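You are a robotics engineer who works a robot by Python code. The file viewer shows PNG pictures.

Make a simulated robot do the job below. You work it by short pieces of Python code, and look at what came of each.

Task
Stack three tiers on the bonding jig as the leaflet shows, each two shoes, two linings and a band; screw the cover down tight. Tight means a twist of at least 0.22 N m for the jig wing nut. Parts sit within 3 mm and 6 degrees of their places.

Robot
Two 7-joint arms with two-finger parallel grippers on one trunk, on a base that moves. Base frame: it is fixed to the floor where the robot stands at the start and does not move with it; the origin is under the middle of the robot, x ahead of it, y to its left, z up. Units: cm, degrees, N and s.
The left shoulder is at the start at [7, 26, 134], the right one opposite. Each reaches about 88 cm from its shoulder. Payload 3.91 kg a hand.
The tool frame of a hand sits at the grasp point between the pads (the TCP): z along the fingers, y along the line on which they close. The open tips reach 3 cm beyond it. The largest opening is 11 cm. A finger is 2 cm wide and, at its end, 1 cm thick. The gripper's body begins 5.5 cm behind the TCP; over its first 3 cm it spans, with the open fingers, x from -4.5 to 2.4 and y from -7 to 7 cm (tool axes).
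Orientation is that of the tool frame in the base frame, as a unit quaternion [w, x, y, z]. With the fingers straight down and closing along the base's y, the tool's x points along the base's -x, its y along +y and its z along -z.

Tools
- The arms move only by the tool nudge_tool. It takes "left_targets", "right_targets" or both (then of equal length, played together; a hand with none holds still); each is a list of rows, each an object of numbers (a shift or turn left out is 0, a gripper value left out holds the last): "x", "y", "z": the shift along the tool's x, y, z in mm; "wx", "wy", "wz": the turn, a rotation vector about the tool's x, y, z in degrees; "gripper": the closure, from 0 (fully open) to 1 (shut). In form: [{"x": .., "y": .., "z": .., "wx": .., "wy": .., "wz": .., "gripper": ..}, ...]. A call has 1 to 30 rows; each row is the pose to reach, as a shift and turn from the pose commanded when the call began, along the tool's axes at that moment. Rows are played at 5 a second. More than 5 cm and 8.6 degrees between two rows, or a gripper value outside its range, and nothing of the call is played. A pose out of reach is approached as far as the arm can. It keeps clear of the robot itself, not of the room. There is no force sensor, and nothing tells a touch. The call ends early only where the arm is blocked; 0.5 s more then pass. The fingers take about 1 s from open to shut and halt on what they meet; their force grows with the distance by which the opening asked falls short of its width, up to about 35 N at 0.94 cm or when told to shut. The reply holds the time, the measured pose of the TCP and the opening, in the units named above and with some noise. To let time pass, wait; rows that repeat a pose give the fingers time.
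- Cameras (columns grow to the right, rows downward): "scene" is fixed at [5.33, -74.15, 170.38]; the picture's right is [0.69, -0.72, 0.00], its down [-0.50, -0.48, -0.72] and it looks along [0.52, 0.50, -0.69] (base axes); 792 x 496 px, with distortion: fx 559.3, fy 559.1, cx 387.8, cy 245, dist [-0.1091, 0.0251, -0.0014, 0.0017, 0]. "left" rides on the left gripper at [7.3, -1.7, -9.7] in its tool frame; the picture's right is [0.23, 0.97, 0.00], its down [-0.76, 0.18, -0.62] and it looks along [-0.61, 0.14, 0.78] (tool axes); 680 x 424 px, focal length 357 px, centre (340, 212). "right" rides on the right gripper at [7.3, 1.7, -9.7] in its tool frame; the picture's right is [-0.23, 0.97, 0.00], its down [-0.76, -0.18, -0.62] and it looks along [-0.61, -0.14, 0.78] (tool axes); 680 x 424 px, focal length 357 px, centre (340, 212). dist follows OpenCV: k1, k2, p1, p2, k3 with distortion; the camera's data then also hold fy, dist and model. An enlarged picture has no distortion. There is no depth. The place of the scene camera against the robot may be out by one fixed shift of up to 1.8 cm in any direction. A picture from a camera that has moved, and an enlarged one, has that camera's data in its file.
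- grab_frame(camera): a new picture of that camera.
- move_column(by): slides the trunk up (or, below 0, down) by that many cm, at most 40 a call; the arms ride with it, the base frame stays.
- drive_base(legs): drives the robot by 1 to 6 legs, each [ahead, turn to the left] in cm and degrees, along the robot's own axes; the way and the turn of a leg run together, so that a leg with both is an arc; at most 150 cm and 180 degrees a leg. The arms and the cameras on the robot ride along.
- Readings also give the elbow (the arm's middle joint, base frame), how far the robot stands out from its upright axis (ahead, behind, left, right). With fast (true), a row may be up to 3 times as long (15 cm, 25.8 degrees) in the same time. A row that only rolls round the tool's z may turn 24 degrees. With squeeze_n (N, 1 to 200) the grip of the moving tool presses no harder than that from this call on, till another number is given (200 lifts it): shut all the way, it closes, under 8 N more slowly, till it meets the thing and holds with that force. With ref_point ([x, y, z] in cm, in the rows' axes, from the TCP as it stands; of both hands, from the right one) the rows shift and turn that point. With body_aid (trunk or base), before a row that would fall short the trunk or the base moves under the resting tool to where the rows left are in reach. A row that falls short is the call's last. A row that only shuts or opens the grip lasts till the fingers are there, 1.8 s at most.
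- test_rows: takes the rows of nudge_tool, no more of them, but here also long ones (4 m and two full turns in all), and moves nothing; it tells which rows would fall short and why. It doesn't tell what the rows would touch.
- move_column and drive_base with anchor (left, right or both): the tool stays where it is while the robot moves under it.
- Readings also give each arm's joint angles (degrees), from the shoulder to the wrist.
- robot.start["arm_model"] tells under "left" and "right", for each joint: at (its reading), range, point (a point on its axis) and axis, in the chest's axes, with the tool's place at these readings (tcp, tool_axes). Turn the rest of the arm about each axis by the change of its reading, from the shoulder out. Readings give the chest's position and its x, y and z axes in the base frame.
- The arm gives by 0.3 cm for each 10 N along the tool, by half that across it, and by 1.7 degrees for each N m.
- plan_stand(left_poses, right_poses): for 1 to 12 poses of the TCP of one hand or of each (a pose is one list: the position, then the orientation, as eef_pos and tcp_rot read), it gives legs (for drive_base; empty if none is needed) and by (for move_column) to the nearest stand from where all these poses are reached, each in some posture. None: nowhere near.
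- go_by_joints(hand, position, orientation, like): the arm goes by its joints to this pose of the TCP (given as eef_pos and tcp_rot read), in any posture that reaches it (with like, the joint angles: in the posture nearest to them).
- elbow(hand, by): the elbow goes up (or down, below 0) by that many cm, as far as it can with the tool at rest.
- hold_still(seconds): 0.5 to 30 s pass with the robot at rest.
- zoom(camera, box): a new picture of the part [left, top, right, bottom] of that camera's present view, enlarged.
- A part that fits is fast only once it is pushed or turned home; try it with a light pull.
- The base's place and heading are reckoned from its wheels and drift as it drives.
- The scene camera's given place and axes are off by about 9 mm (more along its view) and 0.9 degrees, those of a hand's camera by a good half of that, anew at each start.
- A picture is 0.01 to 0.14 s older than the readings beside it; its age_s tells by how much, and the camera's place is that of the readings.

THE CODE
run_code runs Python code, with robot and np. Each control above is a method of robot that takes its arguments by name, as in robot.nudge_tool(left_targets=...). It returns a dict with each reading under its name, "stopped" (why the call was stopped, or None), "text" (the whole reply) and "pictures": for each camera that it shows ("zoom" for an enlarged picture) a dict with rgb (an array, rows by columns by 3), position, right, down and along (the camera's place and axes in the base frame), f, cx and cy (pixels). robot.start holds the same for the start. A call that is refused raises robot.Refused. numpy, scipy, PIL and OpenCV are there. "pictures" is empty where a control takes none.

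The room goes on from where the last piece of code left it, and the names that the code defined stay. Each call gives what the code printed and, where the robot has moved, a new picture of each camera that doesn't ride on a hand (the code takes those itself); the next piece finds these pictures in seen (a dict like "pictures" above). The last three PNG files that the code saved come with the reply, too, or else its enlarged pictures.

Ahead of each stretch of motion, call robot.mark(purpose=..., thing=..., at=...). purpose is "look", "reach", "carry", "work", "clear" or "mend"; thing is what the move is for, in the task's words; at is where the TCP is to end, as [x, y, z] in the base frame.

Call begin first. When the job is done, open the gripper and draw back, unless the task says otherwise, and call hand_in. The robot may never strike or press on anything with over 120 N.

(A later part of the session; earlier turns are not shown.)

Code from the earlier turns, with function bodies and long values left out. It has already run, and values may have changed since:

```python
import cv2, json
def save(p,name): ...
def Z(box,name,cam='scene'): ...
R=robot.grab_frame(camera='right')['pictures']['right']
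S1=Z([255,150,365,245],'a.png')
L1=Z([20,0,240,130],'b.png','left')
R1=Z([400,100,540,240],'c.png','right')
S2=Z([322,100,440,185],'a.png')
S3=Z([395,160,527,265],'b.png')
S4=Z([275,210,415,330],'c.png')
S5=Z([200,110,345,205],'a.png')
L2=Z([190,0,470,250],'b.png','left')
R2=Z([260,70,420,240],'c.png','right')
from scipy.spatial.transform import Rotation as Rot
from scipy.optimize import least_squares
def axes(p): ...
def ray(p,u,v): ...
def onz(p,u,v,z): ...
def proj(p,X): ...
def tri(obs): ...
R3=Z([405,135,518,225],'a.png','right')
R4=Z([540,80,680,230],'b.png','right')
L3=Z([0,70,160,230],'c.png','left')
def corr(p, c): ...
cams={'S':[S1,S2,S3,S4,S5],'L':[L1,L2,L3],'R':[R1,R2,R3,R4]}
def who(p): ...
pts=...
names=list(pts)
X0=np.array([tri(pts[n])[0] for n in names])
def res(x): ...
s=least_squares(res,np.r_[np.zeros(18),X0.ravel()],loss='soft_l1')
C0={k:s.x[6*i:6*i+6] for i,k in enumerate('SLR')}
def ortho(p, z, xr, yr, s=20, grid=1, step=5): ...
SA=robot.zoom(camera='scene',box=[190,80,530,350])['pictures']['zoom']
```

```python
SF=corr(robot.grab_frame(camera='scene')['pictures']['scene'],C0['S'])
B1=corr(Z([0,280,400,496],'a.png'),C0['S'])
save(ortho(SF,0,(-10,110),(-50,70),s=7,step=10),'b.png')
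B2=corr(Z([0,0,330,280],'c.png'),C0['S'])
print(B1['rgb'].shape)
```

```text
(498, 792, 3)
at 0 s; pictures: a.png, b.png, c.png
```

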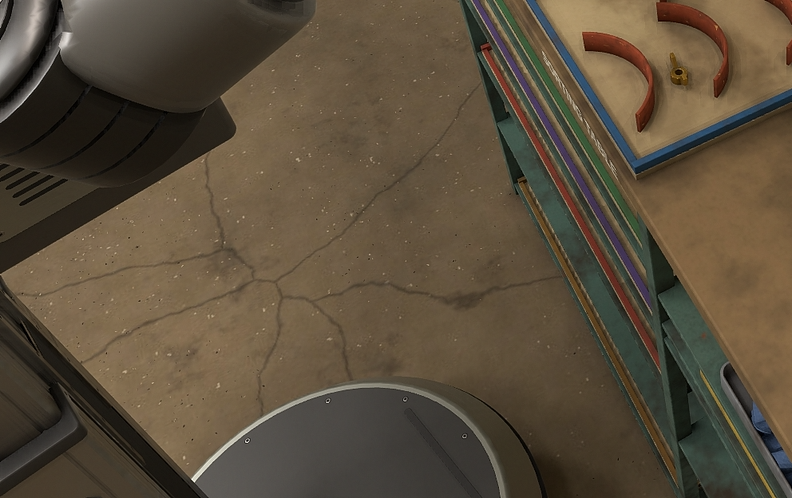

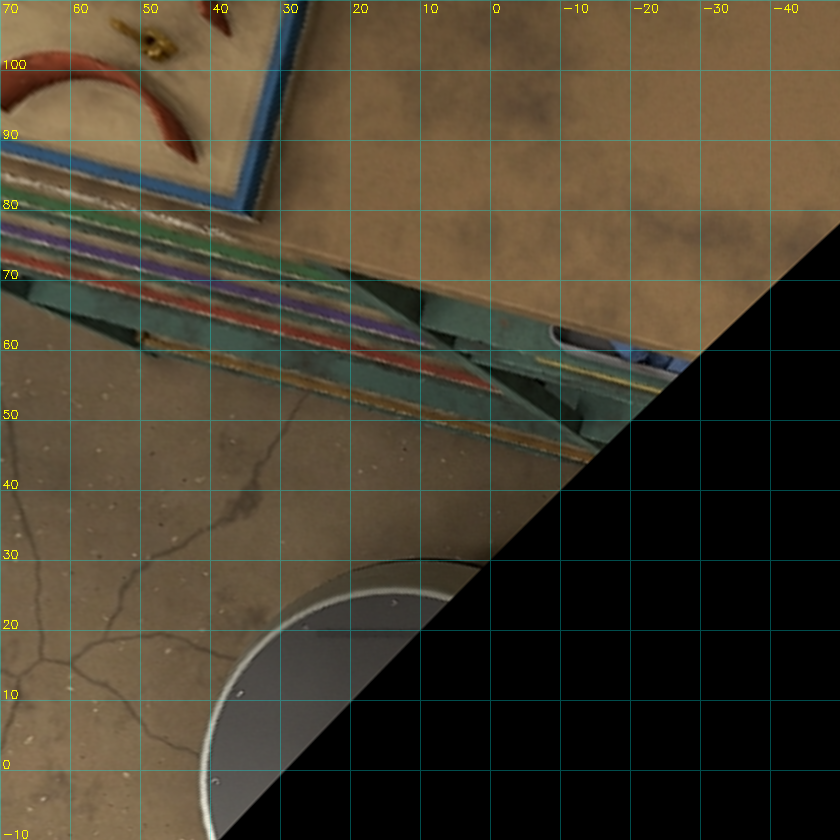

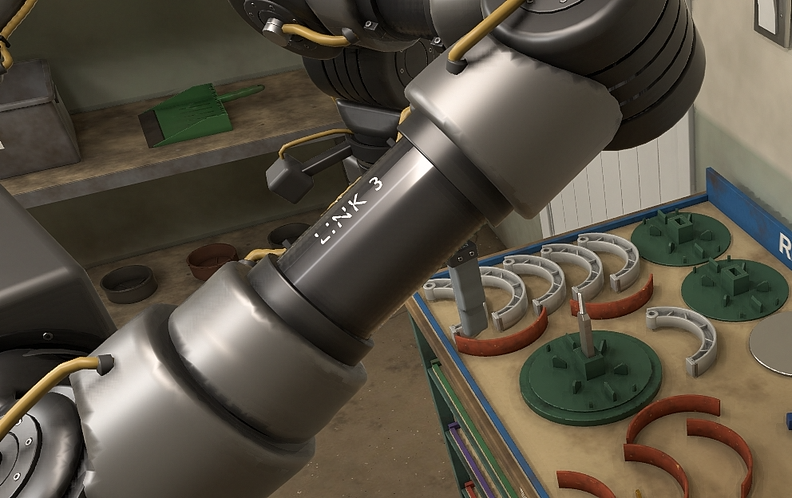

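```python
AM=robot.start['arm_model']
def rodr(a,t):
    a=np.array(a,float);a/=np.linalg.norm(a);K=np.array([[0,-a[2],a[1]],[a[2],0,-a[0]],[-a[1],a[0],0]])
    return np.eye(3)+np.sin(t)*K+(1-np.cos(t))*K@K
def fk(h,q,full=False):
    m=AM[h];R=np.eye(3);t=np.zeros(3);P=[];A=[]
    for i in range(7):
        p=np.array(m['point'][i]);P.append(R@p+t);A.append(R@np.array(m['axis'][i]))
        Ri=rodr(m['axis'][i],np.radians(q[i]-m['at'][i]));t=R@(p-Ri@p)+t;R=R@Ri
    T=R@np.array(m['tcp'])+t;Rt=R@np.array(m['tool_axes']).T
    return (T,Rt,np.array(P),np.array(A)) if full else (T,Rt)
def ik(h,T,Rt,q0,it=80,margin=2,center=0.0):
    lo,hi=np.array(AM[h]['range']).T;lo=lo+margin;hi=hi-margin;q=np.clip(np.array(q0,float),lo,hi);mid=(lo+hi)/2
    for k in range(it):
        t,R,P,A=fk(h,q,True);e=np.r_[(T-t)/20,Rot.from_matrix(Rt@R.T).as_rotvec()]
        J=np.vstack([np.cross(A,t-P).T/20,A.T])
        free=np.ones(7,bool)
        for _ in range(3):
            Jf=J*free;Jp=Jf.T@np.linalg.inv(Jf@Jf.T+1e-3*np.eye(6));dq=Jp@e
            if center and k<it-15: dq=dq-center*free*((np.eye(7)-Jp@Jf)@(((q-mid)/(hi-mid))**5))
            b=((q<=lo)&(dq<0))|((q>=hi)&(dq>0))
            if not (b&free).any():break
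            free&=~b
        n=np.abs(dq).max();dq=dq*min(1,0.35/max(n,1e-9));q=np.clip(q+np.degrees(dq),lo,hi)
        if np.linalg.norm(e)<2e-4 and (not center or k>it-15):break
    t,R=fk(h,q);return q,np.linalg.norm(T-t)+20*np.linalg.norm(Rot.from_matrix(Rt@R.T).as_rotvec())
def Rz(d): return rodr([0,0,1],np.radians(d))
def ori(yaw,tilt):
    # fingers lean towards heading 'yaw' by 'tilt'; camera on the far/top side; closing line level
    a=np.radians(tilt);z=np.array([np.sin(a),0,-np.cos(a)]);x=np.array([np.cos(a),0,np.sin(a)]);y=np.cross(z,x)
    return Rz(yaw)@np.c_[x,y,z]
def marg(h,q):
    lo,hi=np.array(AM[h]['range']).T;return np.minimum(q-lo,hi-q).min()
rng=np.random.default_rng(0)
seeds={h:[np.array(x,float) for x in ([40,30,-30,70,0,0,0],[80,50,-70,80,-40,30,0],[100,40,-100,60,-60,30,90],[100,40,-100,60,-60,30,-90],[30,20,30,80,50,-30,0],[60,80,-60,60,40,-40,0])] for h in('left','right')}
def best(h,T,Rt):
    o=[]
    for s_ in seeds[h]:
        q,e=ik(h,np.array(T,float),Rt,s_,it=60,center=0.3)
        if e<0.1:o.append((marg(h,q),q))
    return max(o,key=lambda a:a[0]) if o else (None,None)
for h in('left','right'):
    print(h,fk(h,np.zeros(7),True))
import time;t0=time.time()
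U0,V0=13,22.8
def ch(u,v,z,H): return np.array([u-U0,v-V0,z-H])
for H in (134,122,112):
  print('H',H)
  for nm,h,u,v,z,yaw,tilt in [('shoe1','left',54.2,46.5,93,-90,25),('shoe1','left',54.2,46.5,93,90,25),('shoe5','left',79.6,46.5,93,-90,25),('shoe5','left',79.6,46.5,93,90,25),('shoe5','left',79.6,46.5,93,90,0),
     ('jigfar','left',66.5,22.8,95,-90,25),('jignear','left',54,22.8,95,-90,25),('jignear','left',54,22.8,95,90,25),('plateA','left',89,48.2,93,0,30),('plateA','left',89,48.2,93,0,40),('plateB','left',88.7,31,93,0,35),('jig','left',60.3,22.8,98,0,35),
     ('cover','right',89.4,13.9,92,0,35),('band','right',78.3,-0.5,95,14,30),('bandjig','right',60.3,13.5,95,90,30),('l1','right',52,0,94,90,25),('l3','right',70,0,94,90,25),('nut','right',54.8,-3,92,0,0),('nutjig','right',60.3,22.8,105,0,0)]:
    m,q=best(h,ch(u,v,z,H),ori(yaw,tilt));print(nm,h,yaw,tilt,m and round(m),None if q is None else q.round())
print(time.time()-t0)
```

```text
left (array([  7.01,  26.02, -87.79]), array([[-1., -0.,  0.],
       [-0.,  1.,  0.],
       [-0.,  0., -1.]]), array([[  6.98,  18.77,   0.01],
       [  6.98,  26.  ,   0.01],
       [  6.99,  26.01, -11.34],
       [ 10.09,  26.01, -37.83],
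       [  7.  ,  26.02, -61.04],
       [  7.  ,  26.02, -68.79],
       [  7.  ,  26.02, -74.29]]), array([[ 0., -1., -0.],
       [ 1., -0.,  0.],
       [-0., -0.,  1.],
       [ 0., -1., -0.],
       [ 1.,  0.,  0.],
       [ 0., -1., -0.],
       [-0., -0.,  1.]]))
right (array([  7.  , -26.03, -87.78]), array([[-1.,  0.,  0.],
       [ 0.,  1., -0.],
       [-0., -0., -1.]]), array([[  6.98, -18.79,   0.01],
       [  6.98, -26.03,   0.01],
       [  6.98, -26.03, -11.33],
       [ 10.09, -26.03, -37.82],
       [  7.  , -26.03, -61.03],
       [  6.99, -26.04, -68.78],
       [  7.  , -26.03, -74.28]]), array([[ 0., -1., -0.],
       [-1.,  0., -0.],
       [ 0., -0., -1.],
       [-0., -1.,  0.],
       [-1.,  0., -0.],
       [-0., -1.,  0.],
       [ 0., -0., -1.]]))
H 134
shoe1 left -90 25 30 [  65.   53.  -92.  114.  -54.   -8. -127.]
shoe1 left 90 25 9 [  91.    9. -132.  111.  -75.   -9.  101.]
shoe5 left -90 25 25 [  82.   19. -122.   45.  -42.   39. -139.]
shoe5 left 90 25 13 [  49.    2.  -30.   50.   -1. -102.  -71.]
shoe5 left 90 0 15 [  81.    7. -113.   32.  -69.   15.   29.]
jigfar left -90 25 31 [  77.   13.  -99.   82.  -53.   -1. -114.]
jignear left -90 25 28 [ 73.  18. -98. 109. -56. -19. -97.]
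jignear left 90 25 None None
plateA left 0 30 38 [ 70.  18. -83.  43. -46. -22. -77.]
plateA left 0 40 47 [ 66.  24. -82.  56. -34. -31. -79.]
plateB left 0 35 24 [ 65.   1. -70.  38. -39. -41. -85.]
jig left 0 35 11 [  30.    6.  -60.  111.   -7. -104. -112.]
cover right 0 35 23 [ 64.   0. -70.  33. -36. -38. -88.]
band right 14 30 32 [ 69.  35. -85.  83. -52. -30. -69.]
bandjig right 90 30 33 [  71.   33.  -94.  103.  -51.   -6. -117.]
l1 right 90 25 24 [  65.   54.  -91.  120.  -55.  -11. -123.]
l3 right 90 25 34 [  80.   36. -105.   80.  -50.   13. -135.]
nut right 0 0 17 [  81.   38. -112.  114.  -67.  -18.  -16.]
nutjig right 0 0 19 [ 102.   -2. -113.   96.  -65.   10.    7.]
H 122
shoe1 left -90 25 17 [  86.   56.  -96.  127.  -61.    2. -111.]
shoe1 left 90 25 11 [ 109.   10. -130.  124.  -73.    4.  106.]
shoe5 left -90 25 28 [  95.   25. -119.   58.  -52.   37. -136.]
shoe5 left 90 25 2 [  94.   -6. -136.   36.  -82.   21.   39.]
shoe5 left 90 0 13 [  97.   13. -119.   52.  -71.   22.   41.]
jigfar left -90 25 28 [  92.   15. -100.   92.  -56.    7. -101.]
jignear left -90 25 24 [ 92.  17. -99. 120. -57.  -8. -80.]
jignear left 90 25 2 [ 107.  -21. -117.   93.  -81.   23.  106.]
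plateA left 0 30 25 [ 84.  23. -90.  56. -59. -19. -62.]
plateA left 0 40 33 [ 78.  29. -83.  68. -51. -32. -65.]
plateB left 0 35 25 [ 81.   5. -85.  50. -59. -32. -55.]
jig left 0 35 11 [ 114.  -12. -119.  118.  -71.  -22.   39.]
cover right 0 35 27 [ 80.   5. -83.  48. -57. -33. -59.]
band right 14 30 24 [ 89.  36. -96.  93. -60. -21. -52.]
bandjig right 90 30 29 [  88.   34.  -95.  114.  -55.    2. -101.]
l1 right 90 25 12 [  87.   56.  -96.  132.  -61.    0. -106.]
l3 right 90 25 27 [  94.   40. -105.   90.  -57.   18. -126.]
nut right 0 0 15 [ 102.   38. -116.  127.  -69.   -4.   -4.]
nutjig right 0 0 20 [ 118.   -1. -112.   99.  -64.   25.   10.]
H 112
shoe1 left -90 25 13 [ 105.   57.  -98.  131.  -63.   15. -101.]
shoe1 left 90 25 12 [ 125.   12. -127.  128.  -72.   18.  103.]
shoe5 left -90 25 26 [ 107.   25. -121.   61.  -56.   44. -133.]
shoe5 left 90 25 2 [ 107.   -6. -144.   45.  -82.   34.   41.]
shoe5 left 90 0 11 [ 109.   11. -127.   56.  -73.   34.   43.]
jigfar left -90 25 27 [ 105.   15. -101.   95.  -57.   17.  -94.]
jignear left -90 25 21 [107.  18. -96. 123. -56.   5. -71.]
jignear left 90 25 2 [ 127.  -21. -118.   97.  -71.   39.  106.]
plateA left 0 30 19 [ 98.  23. -99.  60. -65.  -9. -53.]
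plateA left 0 40 24 [ 93.  29. -91.  72. -60. -24. -53.]
plateB left 0 35 18 [ 96.   4. -96.  54. -66. -18. -42.]
jig left 0 35 15 [ 129.   -8. -113.  120.  -68.   -8.   36.]
cover right 0 35 19 [ 94.   4. -94.  52. -65. -20. -46.]
band right 14 30 20 [ 105.   35. -103.   96.  -64.  -10.  -44.]
bandjig right 90 30 27 [102.  35. -95. 117. -57.  12. -92.]
l1 right 90 25 8 [106.  57. -97. 136. -63.  15. -95.]
l3 right 90 25 23 [ 107.   40. -108.   93.  -61.   27. -121.]
nut right 0 0 13 [ 118.   39. -116.  131.  -70.   12.   -1.]
nutjig right 0 0 20 [ 131.   -1. -111.   95.  -64.   39.    7.]
4.503575325012207
at 0 s; pictures: none, as the robot has not moved
```

```python
Rr=corr(R,C0['R'])
TH=-14.5
def uv(P,th=None):
    P=np.array(P,float);return Rz(-(TH if th is None else th))@P
def xy(u,v,z): return Rz(TH)@np.array([u,v,z],float)
for nm,o in dict(red1=[(B1,487,47),(Rr,586,16)],red2=[(B1,659,364),(Rr,288,11)],traycorner=[(B1,636,166),(Rr,243,69)]).items():
    X,e=tri(o);print(nm,X,uv(X),e)
for a in [(640,200),(700,340),(770,470),(540,50)]: print(uv(onz(B1,*a,88)))
for a in [(100,49),(300,55),(500,62),(670,66)]: print(uv(onz(Rr,*a,88)))
for a in [(520,180),(670,480)]: print([uv(onz(B1,*a,z)) for z in(8,15)])
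for z in (15,20,25,30):
    P=np.array([onz(B1,*a,z) for a in [(192,480),(270,408),(375,383),(460,408),(503,470)]]);print(z,np.hypot(P[:,0],P[:,1]))
for z in (3,8,12):
    P=np.array([onz(B1,*a,z) for a in [(440,382),(490,406),(525,445),(541,490)]]);print(z,np.hypot(P[:,0],P[:,1]))
```

```text
red1 [58.92 44.15 44.84] [45.99 57.5  44.84] [0.81 0.81]
red2 [ 41.23 -21.25  47.95] [ 45.24 -10.25  47.95] [0.17 0.17]
traycorner [ 41.11 -22.34  89.61] [ 45.39 -11.34  89.61] [0.1 0.1]
[ 44.42 -14.03  88.  ]
[ 42.3  -29.94  88.  ]
[ 41.67 -42.52  88.  ]
[43.94  9.98 88.  ]
[ 43.77 -29.61  88.  ]
[43.84 -4.15 88.  ]
[44.04 21.92 88.  ]
[43.96 44.47 88.  ]
[array([46.17, 57.41,  8.  ]), array([45.22, 51.89, 15.  ])]
[array([44.62, -8.29,  8.  ]), array([ 43.74, -10.98,  15.  ])]
15 [30.85 31.65 28.98 26.33 23.53]
20 [27.52 28.28 26.28 24.84 23.34]
25 [24.21 24.92 23.71 23.59 23.39]
30 [20.92 21.58 21.29 22.62 23.68]
3 [34.65 32.28 29.82 27.36]
8 [32.32 30.64 28.91 27.12]
12 [30.54 29.43 28.31 27.06]
at 0 s; pictures: none, as the robot has not moved
```

```python
G=xy(11.5,22.8,0);print(G)
hd=np.degrees(np.arctan2(G[1],G[0]));d=np.hypot(G[0],G[1])
robot.mark(purpose='reach',thing='shoe',at=list(xy(69,51.8,122.7)))
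r=robot.drive_base(legs=[[0,float(hd)],[float(d),0],[0,float(TH-hd)]])
print(r['text'])
La=robot.grab_frame(camera='left')['pictures']['left'];Ra=robot.grab_frame(camera='right')['pictures']['right']
save(La,'a.png');save(Ra,'b.png')
for p in (La,Ra): print({k:v for k,v in p.items() if k!='rgb'})
```

```text
[16.84 19.19  0.  ]
clock: 7.0
left_eef_pos: [80.09, 33.54, 122.65]
left_tcp_rot: [-0.001, 0.12, 0.993, 0.0]
left_finger_gap: 11.0
left_joint angles: [119.3, 29.9, -114.1, 85.1, -83.8, 25.7, 141.2]
left_elbow: [63.57, 51.13, 149.63]
right_eef_pos: [51.6, 1.32, 126.35]
right_tcp_rot: [0.0, 0.121, 0.993, 0.001]
right_finger_gap: 11.0
right_joint angles: [119.5, 15.8, -84.1, 125.4, -83.7, 31.0, -157.1]
right_elbow: [47.13, -22.76, 152.76]
trunk travel left (down, up): [-85.0, 9.0]
robot x, y, heading: [16.97, 19.13, -13.8]
stands out: [62.9, 28.4, 50.7, 40.0]
chest position: [17.17, 19.08, 133.97]
chest axes: [[0.9711, -0.2385, -0.0001], [0.2385, 0.9711, -0.0007], [0.0003, 0.0007, 1.0]]
{'position': array([ 72.47,  33.61, 132.35]), 'right': array([ 0.01,  1.  , -0.  ]), 'down': array([ 0.78, -0.01,  0.62]), 'along': array([ 0.62, -0.01, -0.78]), 'f': 357.2, 'cx': 340.0, 'cy': 212.0, 'age_s': 0.051}
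{'position': array([ 44.82,   4.82, 136.3 ]), 'right': array([0.45, 0.89, 0.  ]), 'down': array([ 0.7 , -0.35,  0.62]), 'along': array([ 0.56, -0.28, -0.78]), 'f': 357.2, 'cx': 340.0, 'cy': 212.0, 'age_s': 0.047}
at 7 s; pictures: scene, a.png, b.png
```

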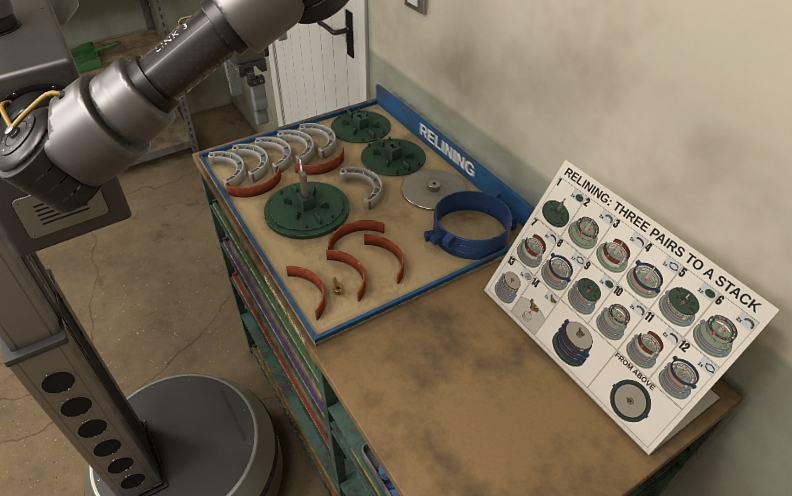

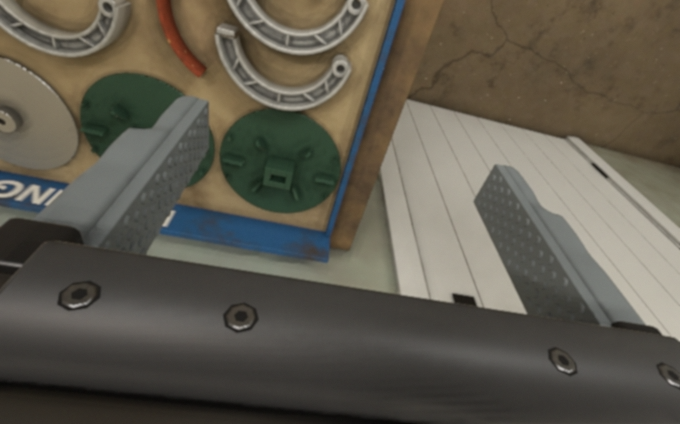

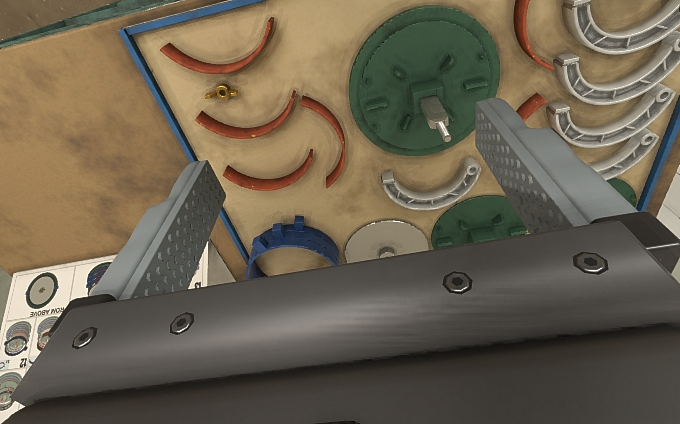

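```python
import pickle,os
SZ={'left':(680,424),'right':(680,424),'scene':(792,496)}
def big(cam,k=4,box=None):
    W,H=SZ[cam];box=box or [0,0,W,H]
    tw,th=W/k,H/k;nx=max(1,int(np.ceil((box[2]-box[0])/(tw-4))));ny=max(1,int(np.ceil((box[3]-box[1])/(th-4))))
    xs=np.linspace(box[0],box[2]-tw,nx) if nx>1 else [(box[0]+box[2]-tw)/2];ys=np.linspace(box[1],box[3]-th,ny) if ny>1 else [(box[1]+box[3]-th)/2]
    T=[]
    for y in ys:
        for x in xs:
            x=float(np.clip(x,0,W-tw));y=float(np.clip(y,0,H-th))
            T.append(robot.zoom(camera=cam,box=[x,y,x+tw,y+th])['pictures']['zoom'])
    f=T[0]['f'];ex=[]
    for t in T:
        h,w=t['rgb'].shape[:2];s_=f/t['f'];ex.append([-t['cx']*s_,-t['cy']*s_,(w-t['cx'])*s_,(h-t['cy'])*s_])
    ex=np.array(ex);x0,y0=ex[:,0].min(),ex[:,1].min();Wb=int(ex[:,2].max()-x0);Hb=int(ex[:,3].max()-y0)
    acc=np.zeros((Hb,Wb,3),np.float32);wt=np.zeros((Hb,Wb),np.float32)
    for t in T:
        h,w=t['rgb'].shape[:2];s_=f/t['f'];M=np.array([[s_,0,-t['cx']*s_-x0],[0,s_,-t['cy']*s_-y0]])
        m=np.minimum(np.minimum(np.arange(w),np.arange(w)[::-1])[None,:],np.minimum(np.arange(h),np.arange(h)[::-1])[:,None]).clip(0,25).astype(np.float32)+0.01
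        m=cv2.warpAffine(m,M,(Wb,Hb));acc+=cv2.warpAffine(t['rgb'].astype(np.float32),M,(Wb,Hb),flags=cv2.INTER_CUBIC,borderMode=cv2.BORDER_REPLICATE)*m[...,None];wt+=m
    p={k_:v for k_,v in T[0].items() if k_!='rgb'};p.update(rgb=(acc/np.maximum(wt,1e-6)[...,None]).clip(0,255).astype(np.uint8),f=f,cx=-x0,cy=-y0,cam=cam)
    p['spread']=np.ptp(np.array([t['position'] for t in T]),axis=0)
    return p
def crop(p,box,name=None,s=1):
    x0,y0,x1,y1=[int(a) for a in box];x0=max(x0,0);y0=max(y0,0);im=p['rgb'][y0:y1,x0:x1]
    q=dict(p);q.update(cx=p['cx']-x0,cy=p['cy']-y0,rgb=im)
    if s!=1:
        q['rgb']=cv2.resize(im,None,fx=s,fy=s,interpolation=cv2.INTER_AREA if s<1 else cv2.INTER_CUBIC);q.update(f=p['f']*s,cx=(q['cx']+.5)*s-.5,cy=(q['cy']+.5)*s-.5)
    if name: save(q,name)
    return q
t0=time.time()
RB0=big('right',4,[100,0,680,290]);print(time.time()-t0,RB0['rgb'].shape,RB0['f'],RB0['spread'])
LB0=big('left',4,[0,0,450,280]);SB0=big('scene',6,[190,80,530,350]);print(time.time()-t0,SB0['rgb'].shape,SB0['f'])
crop(RB0,[0,0,3000,3000],'a.png',0.6);crop(SB0,[0,0,3000,3000],'b.png',0.6)
G0=Z([200,20,320,130],'c.png')
```

```text
8.2442467212677 (1160, 2320, 3) 1428.7 [0. 0. 0.]
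30.46784234046936 (1596, 2008, 3) 3232.3
at 7 s; pictures: a.png, b.png, c.png
```

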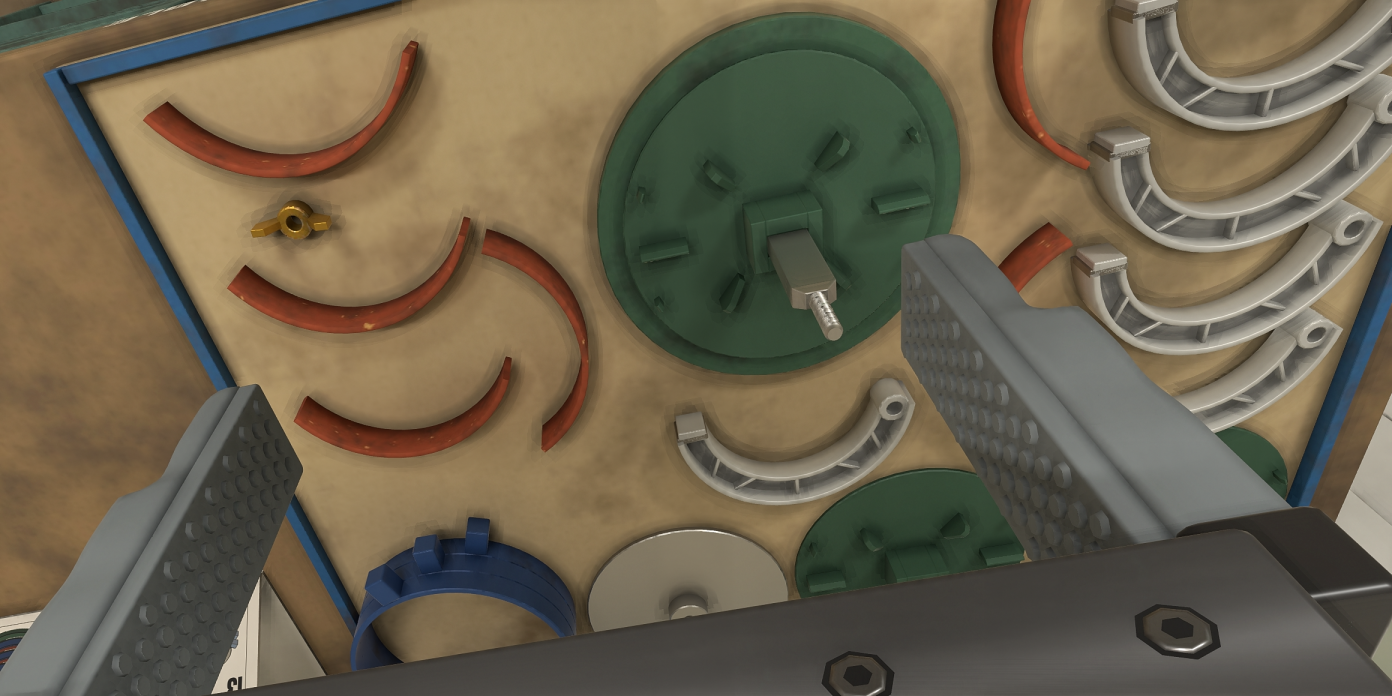

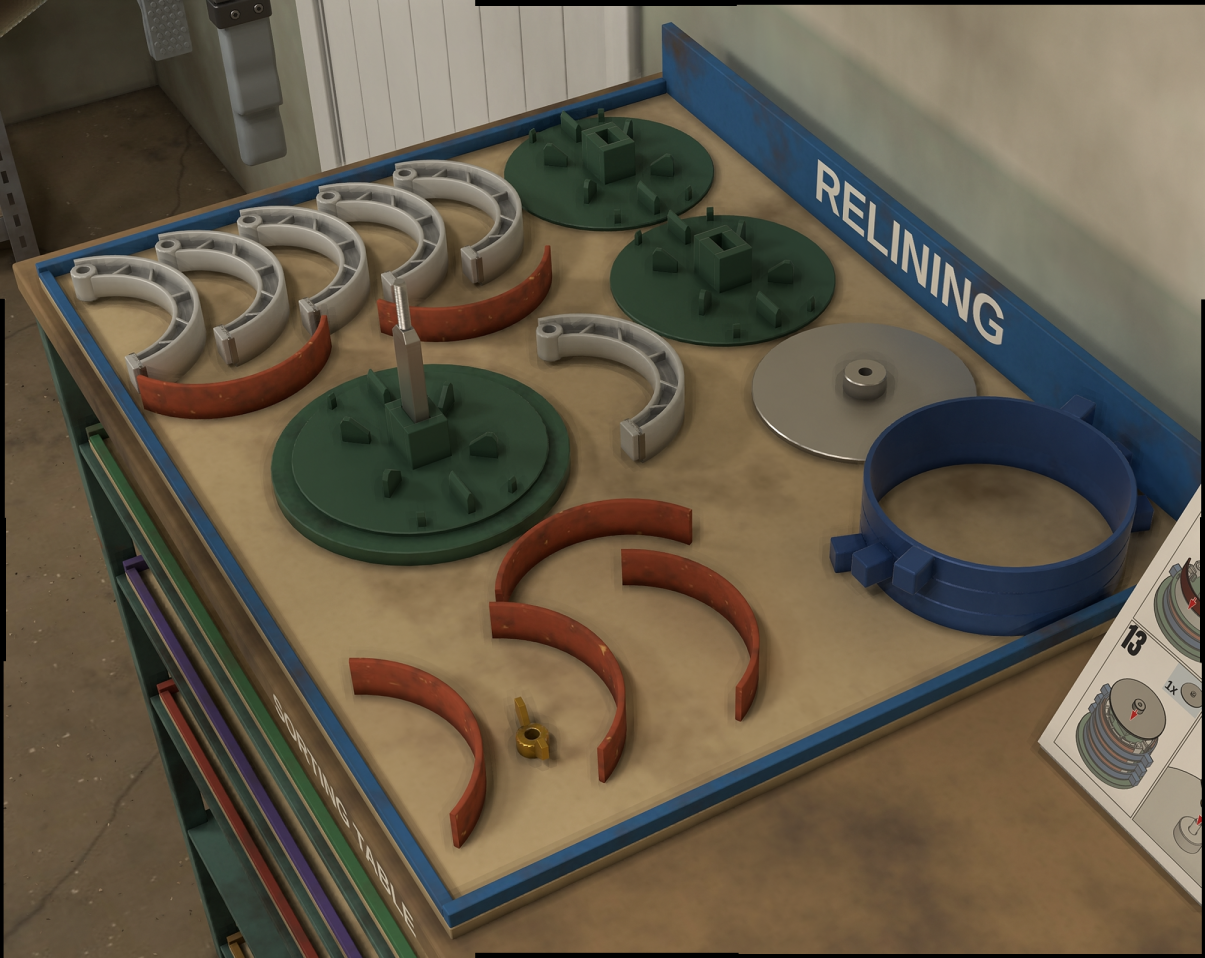

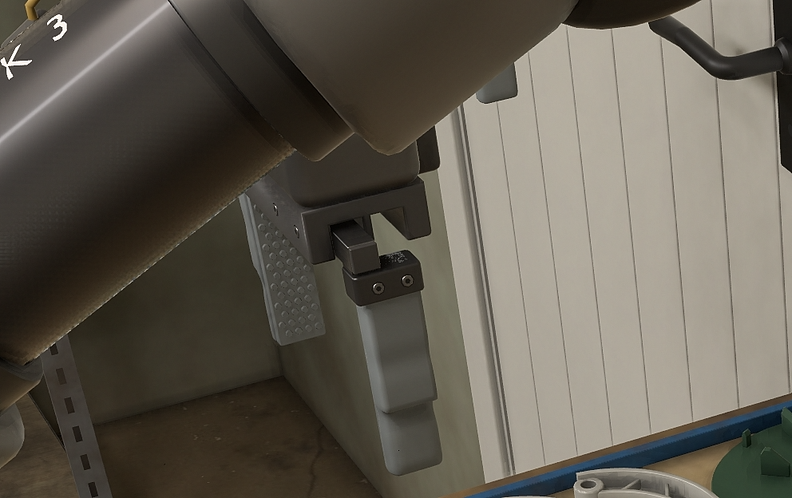

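```python
def q2R(q): return Rot.from_quat([q[1],q[2],q[3],q[0]]).as_matrix()
def R2q(R):
    x,y,z,w=Rot.from_matrix(R).as_quat();return [float(w),float(x),float(y),float(z)]
def intool(p,r,h):
    T=np.array(r[h+'_eef_pos']);Rt=q2R(r[h+'_tcp_rot']);q=dict(p);q['position']=Rt.T@(p['position']-T)
    for k in('right','down','along'):q[k]=Rt.T@p[k]
    return q
Rt_=intool(Ra,r,'right');print({k:v for k,v in Rt_.items() if k!='rgb'})
Lt_=intool(La,r,'left');print({k:v for k,v in Lt_.items() if k!='rgb'})
def onplane(p,u,v,ax,val):
    o,d=ray(p,u,v);return o+d*(val-o[ax])/d[ax]
for a in [(72,312),(618,222),(680,283),(20,400)]: print(a,onplane(Rt_,*a,0,2.4))
for a in [(476,101),(476,148)]: print(a,onplane(Rt_,*a,1,5.5))
for a in [(207,161),(226,196)]: print(a,onplane(Rt_,*a,1,-5.5))
RJ=big('right',6,[340,0,510,165]);crop(RJ,[0,0,2000,2000],'a.png')
RS=big('right',6,[372,150,490,215]);crop(RS,[0,0,2000,2000],'b.png',1.5)
crop(SB0,[430,450,990,960],'c.png',2)
```

```text
{'position': array([ 7.42,  1.79, -9.94]), 'right': array([-0.22,  0.97,  0.  ]), 'down': array([-0.76, -0.17, -0.62]), 'along': array([-0.61, -0.14,  0.78]), 'f': 357.2, 'cx': 340.0, 'cy': 212.0, 'age_s': 0.047}
{'position': array([ 7.44, -1.75, -9.68]), 'right': array([0.23, 0.97, 0.  ]), 'down': array([-0.76,  0.18, -0.63]), 'along': array([-0.61,  0.14,  0.78]), 'f': 357.2, 'cx': 340.0, 'cy': 212.0, 'age_s': 0.051}
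(72, 312) [ 2.4  -5.31 -5.29]
(618, 222) [ 2.4   5.61 -5.17]
(680, 283) [ 2.4   5.67 -6.54]
(20, 400) [ 2.4  -5.1  -7.14]
(476, 101) [1.44 5.5  2.83]
(476, 148) [-0.51  5.5   2.79]
(207, 161) [ 1.11 -5.5   3.27]
(226, 196) [-0.8 -5.5  3.3]
at 7 s; pictures: a.png, b.png, c.png
```

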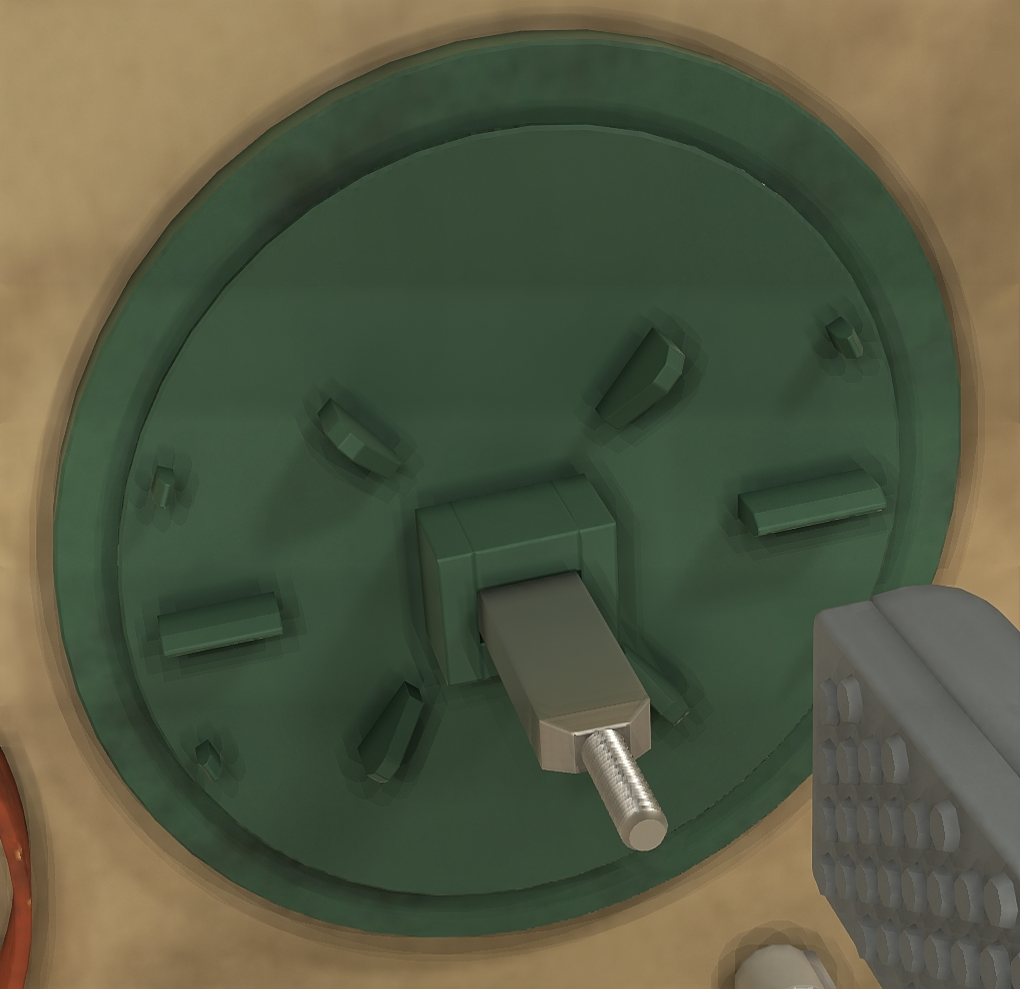

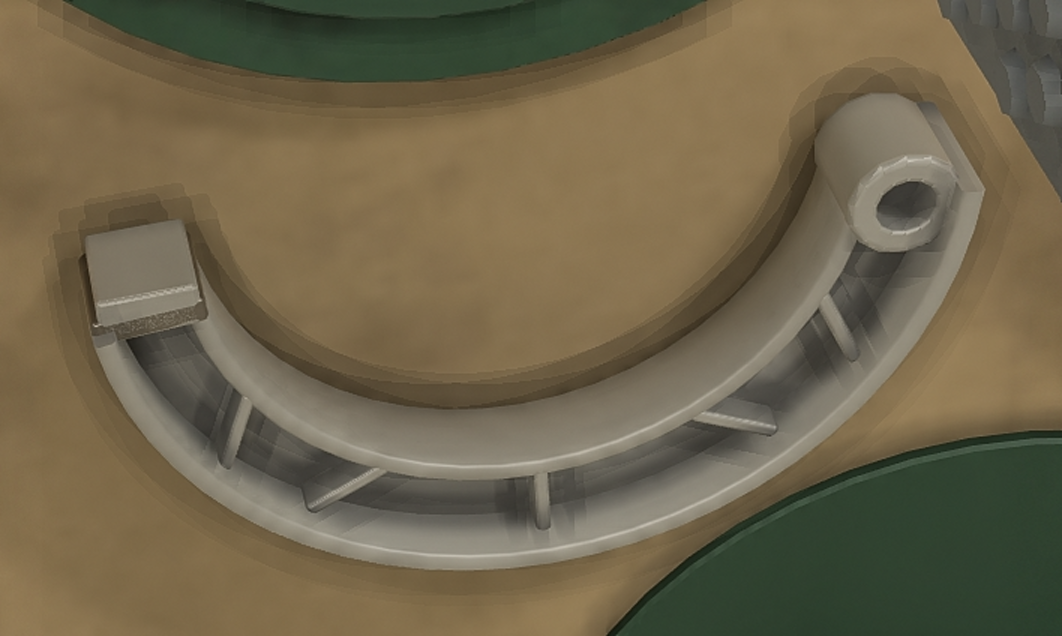

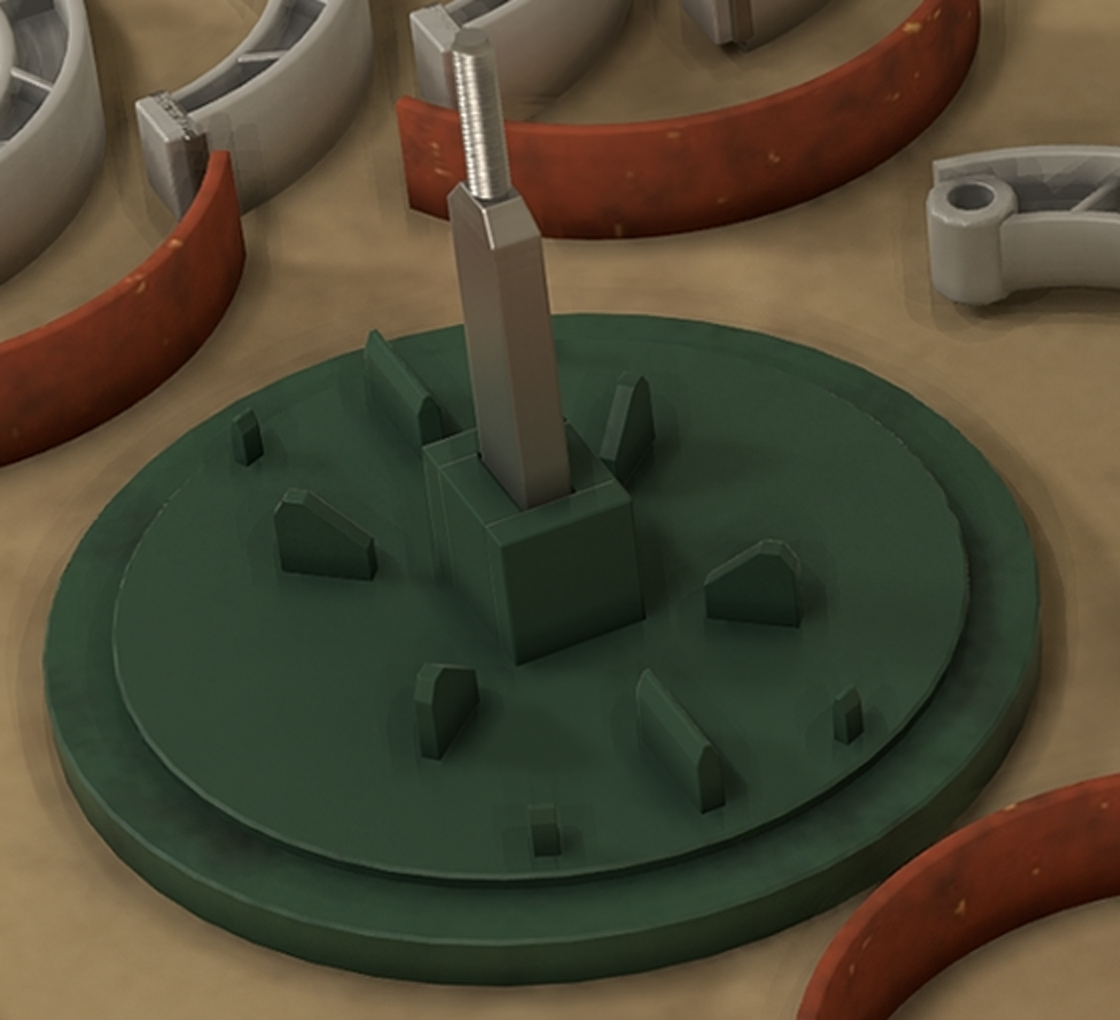

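```python
RF1=big('right',6,[465,90,600,250]);RF2=big('right',6,[85,150,235,310])
LF1=big('left',6,[75,88,220,262]);LF2=big('left',6,[465,155,620,330])
def hcat(ims,name):
    H=max(i.shape[0] for i in ims);save(np.hstack([np.pad(i,((0,H-i.shape[0]),(0,0),(0,0))) for i in ims]),name)
NOM={'right':(np.array([7.3,1.7,-9.7]),),'left':(np.array([7.3,-1.7,-9.7]),)}
def camtool(h):
    s_=1 if h=='right' else -1
    a=np.array([-0.607,-0.1405*s_,0.7822]);a/=np.linalg.norm(a);rr=np.cross([0,0,-1],a)*-1;rr=np.array([-0.2255*s_,0.9742,0]);rr-=a*(rr@a);rr/=np.linalg.norm(rr)
    return np.array([7.3,1.7*s_,-9.7]),np.array([rr,np.cross(a,rr),a])
def astool(p,h,c=np.zeros(6)):
    t,A=camtool(h);q=dict(p);q['position']=t;q['right'],q['down'],q['along']=A;return corr(q,c)
def rect(p,o,e1,e2,w,h,s=100):
    jj,ii=np.meshgrid(np.arange(int(w*s)),np.arange(int(h*s)))
    P=np.array(o,float)+np.outer(jj.ravel()/s,e1)+np.outer(ii.ravel()/s,e2)
    uv_=proj(p,P).reshape(jj.shape+(2,)).astype(np.float32)
    return cv2.remap(np.ascontiguousarray(p['rgb']),uv_[...,0],uv_[...,1],cv2.INTER_CUBIC)
print(camtool('right'))
ims=[rect(astool(p,h),[-2,y,-5],[1,0,0],[0,0,1],4,9,80) for p,h,y in[(RF1,'right',5.5),(RF2,'right',-5.5),(LF1,'left',-5.5),(LF2,'left',5.5)]]
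hcat([(np.clip(i.astype(float)*1.7,0,255)).astype(np.uint8) for i in ims],'a.png')
hcat([RF1['rgb'],RF2['rgb']],'b.png')
```

```text
(array([ 7.3,  1.7, -9.7]), array([[-0.23,  0.97, -0.  ],
       [-0.76, -0.18, -0.62],
       [-0.61, -0.14,  0.78]]))
at 7 s; pictures: a.png, b.png
```

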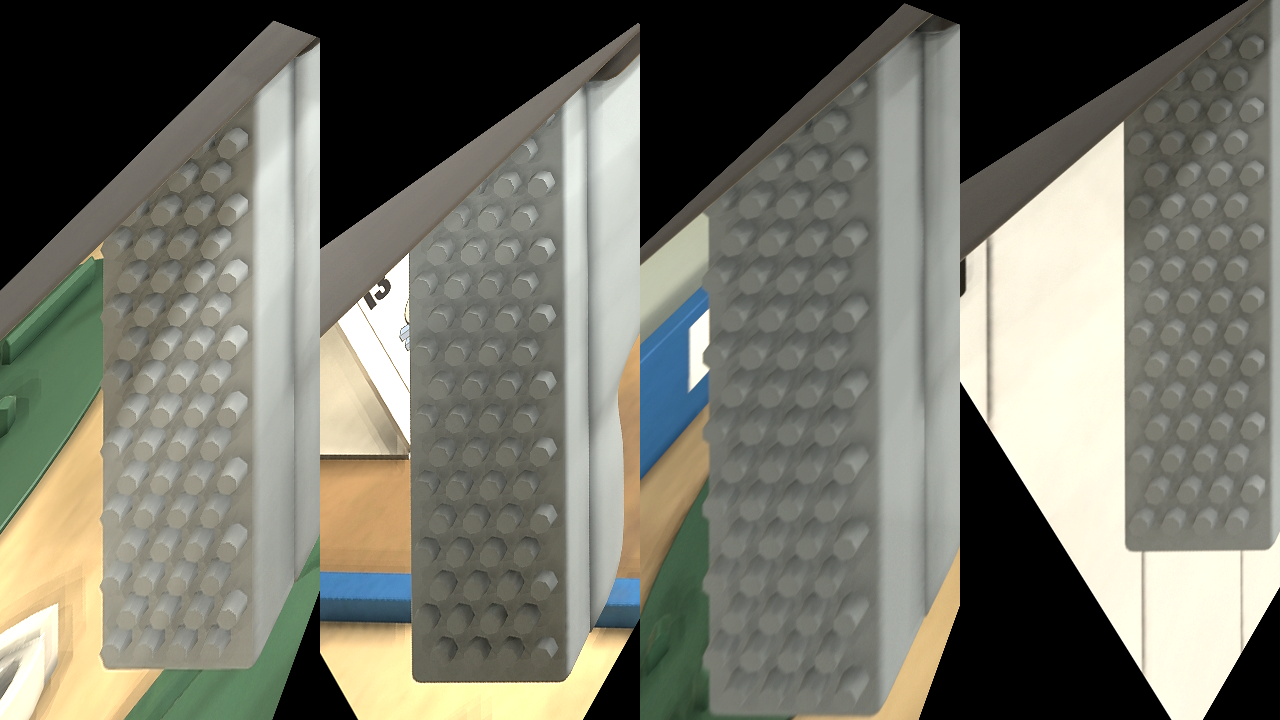

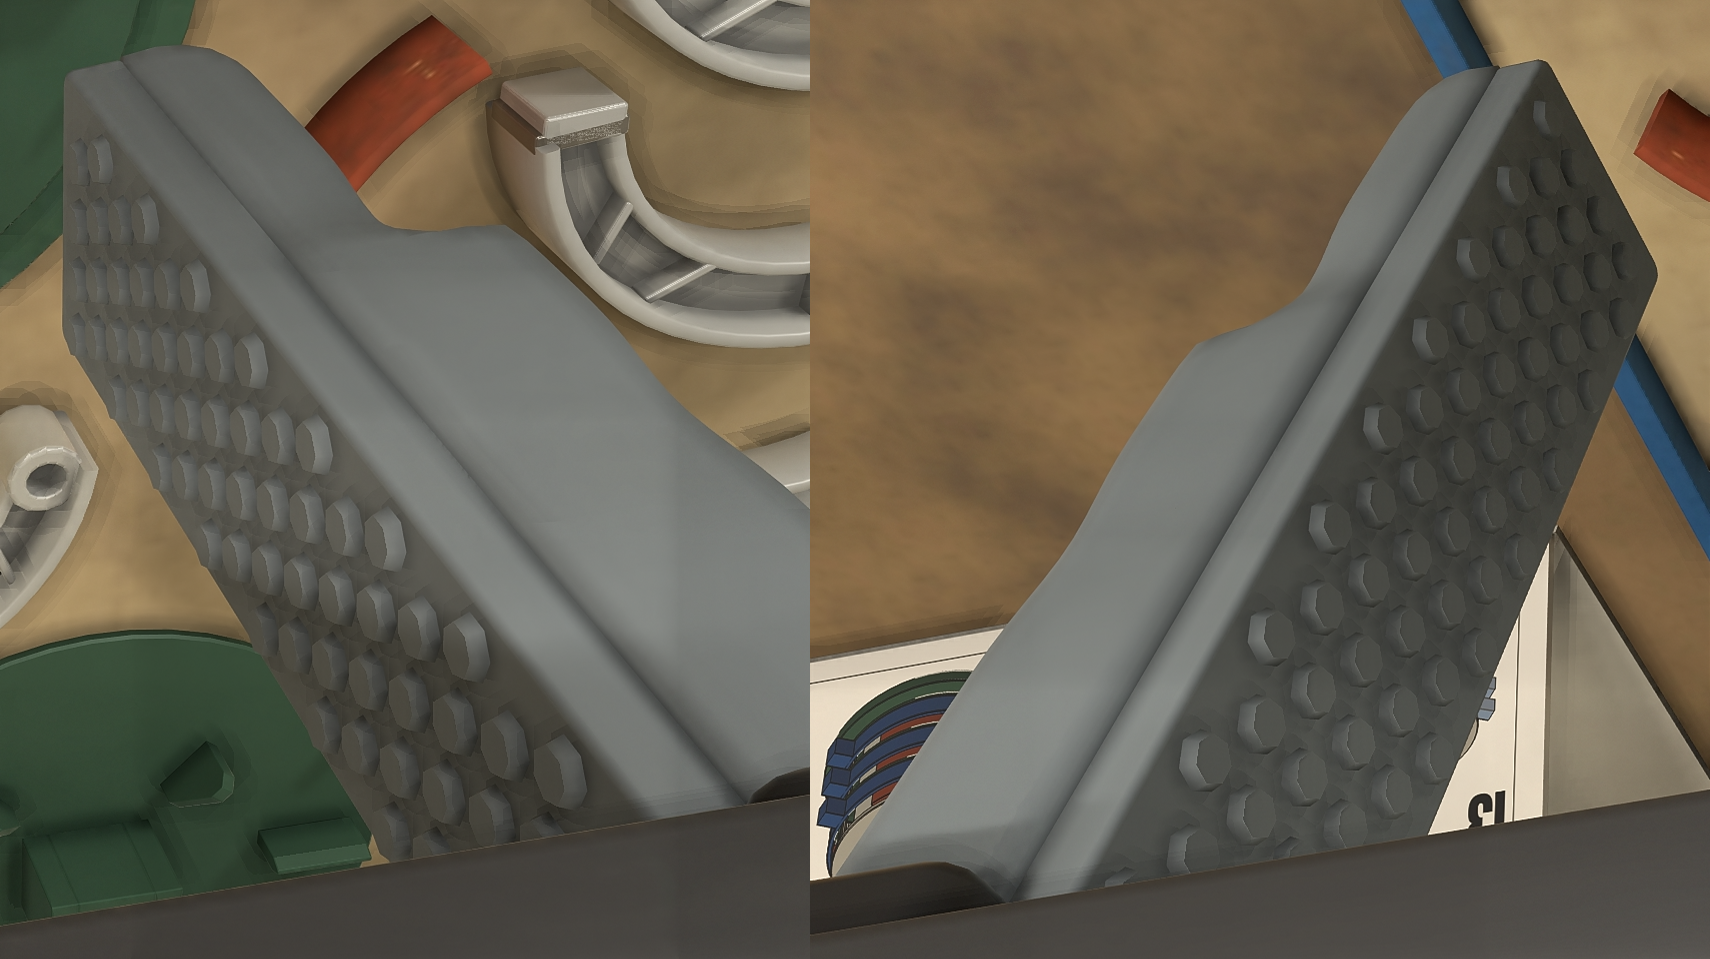

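```python
FD=[(RF1,'right',1,(103,255,668)),(RF2,'right',-1,(92,247,681)),(LF1,'left',-1,(70,240,716)),(LF2,'left',1,(165,313,550))]
fobs={'right':[],'left':[]}
for p,h,sg,(xa,xb,zt) in FD:
    pt=astool(p,h)
    for (px,pz,X) in [(xa,zt,(-0.97,3)),(xb,zt,(0.95,3))]:
        fobs[h].append((p,proj(pt,[-2+px/80,5.5*sg,-5+pz/80])[0],np.array([X[0],5.55*sg,X[1]])))
HE={}
for h in fobs:
    f_=lambda c:np.r_[np.concatenate([(proj(astool(p,h,c),X)[0]-u)/3 for p,u,X in fobs[h]]),c/0.3]
    s=least_squares(f_,np.zeros(6));HE[h]=s.x;print(h,s.x,s.fun)
def enh(im,sig=40,g=5):
    a=cv2.cvtColor(im,cv2.COLOR_RGB2GRAY).astype(np.float32);m=cv2.GaussianBlur(a,(0,0),sig);return np.repeat(np.clip(128+g*(a-m),0,255).astype(np.uint8)[...,None],3,2)
FR=[rect(astool(p,h,HE[h]),[-1.25,5.5*sg,-3],[1,0,0],[0,0,1],2.5,6.3,160) for p,h,sg,_ in FD]
hcat([enh(i,14,7) for i in FR],'a.png')
```

```text
right [ 0.01  0.44 -0.38 -0.04 -0.04  0.12] [ 0.23 -0.26  0.06  0.39 -0.31 -0.56 -0.01  0.45  0.05  1.45 -1.25 -0.12 -0.13  0.4 ]
left [-0.5   0.19  0.6   0.04 -0.11 -0.31] [-0.23 -0.02  0.07  0.34  0.44 -1.16 -0.36  0.75 -1.65  0.62  2.01  0.12 -0.37 -1.04]
at 7 s; pictures: a.png
```

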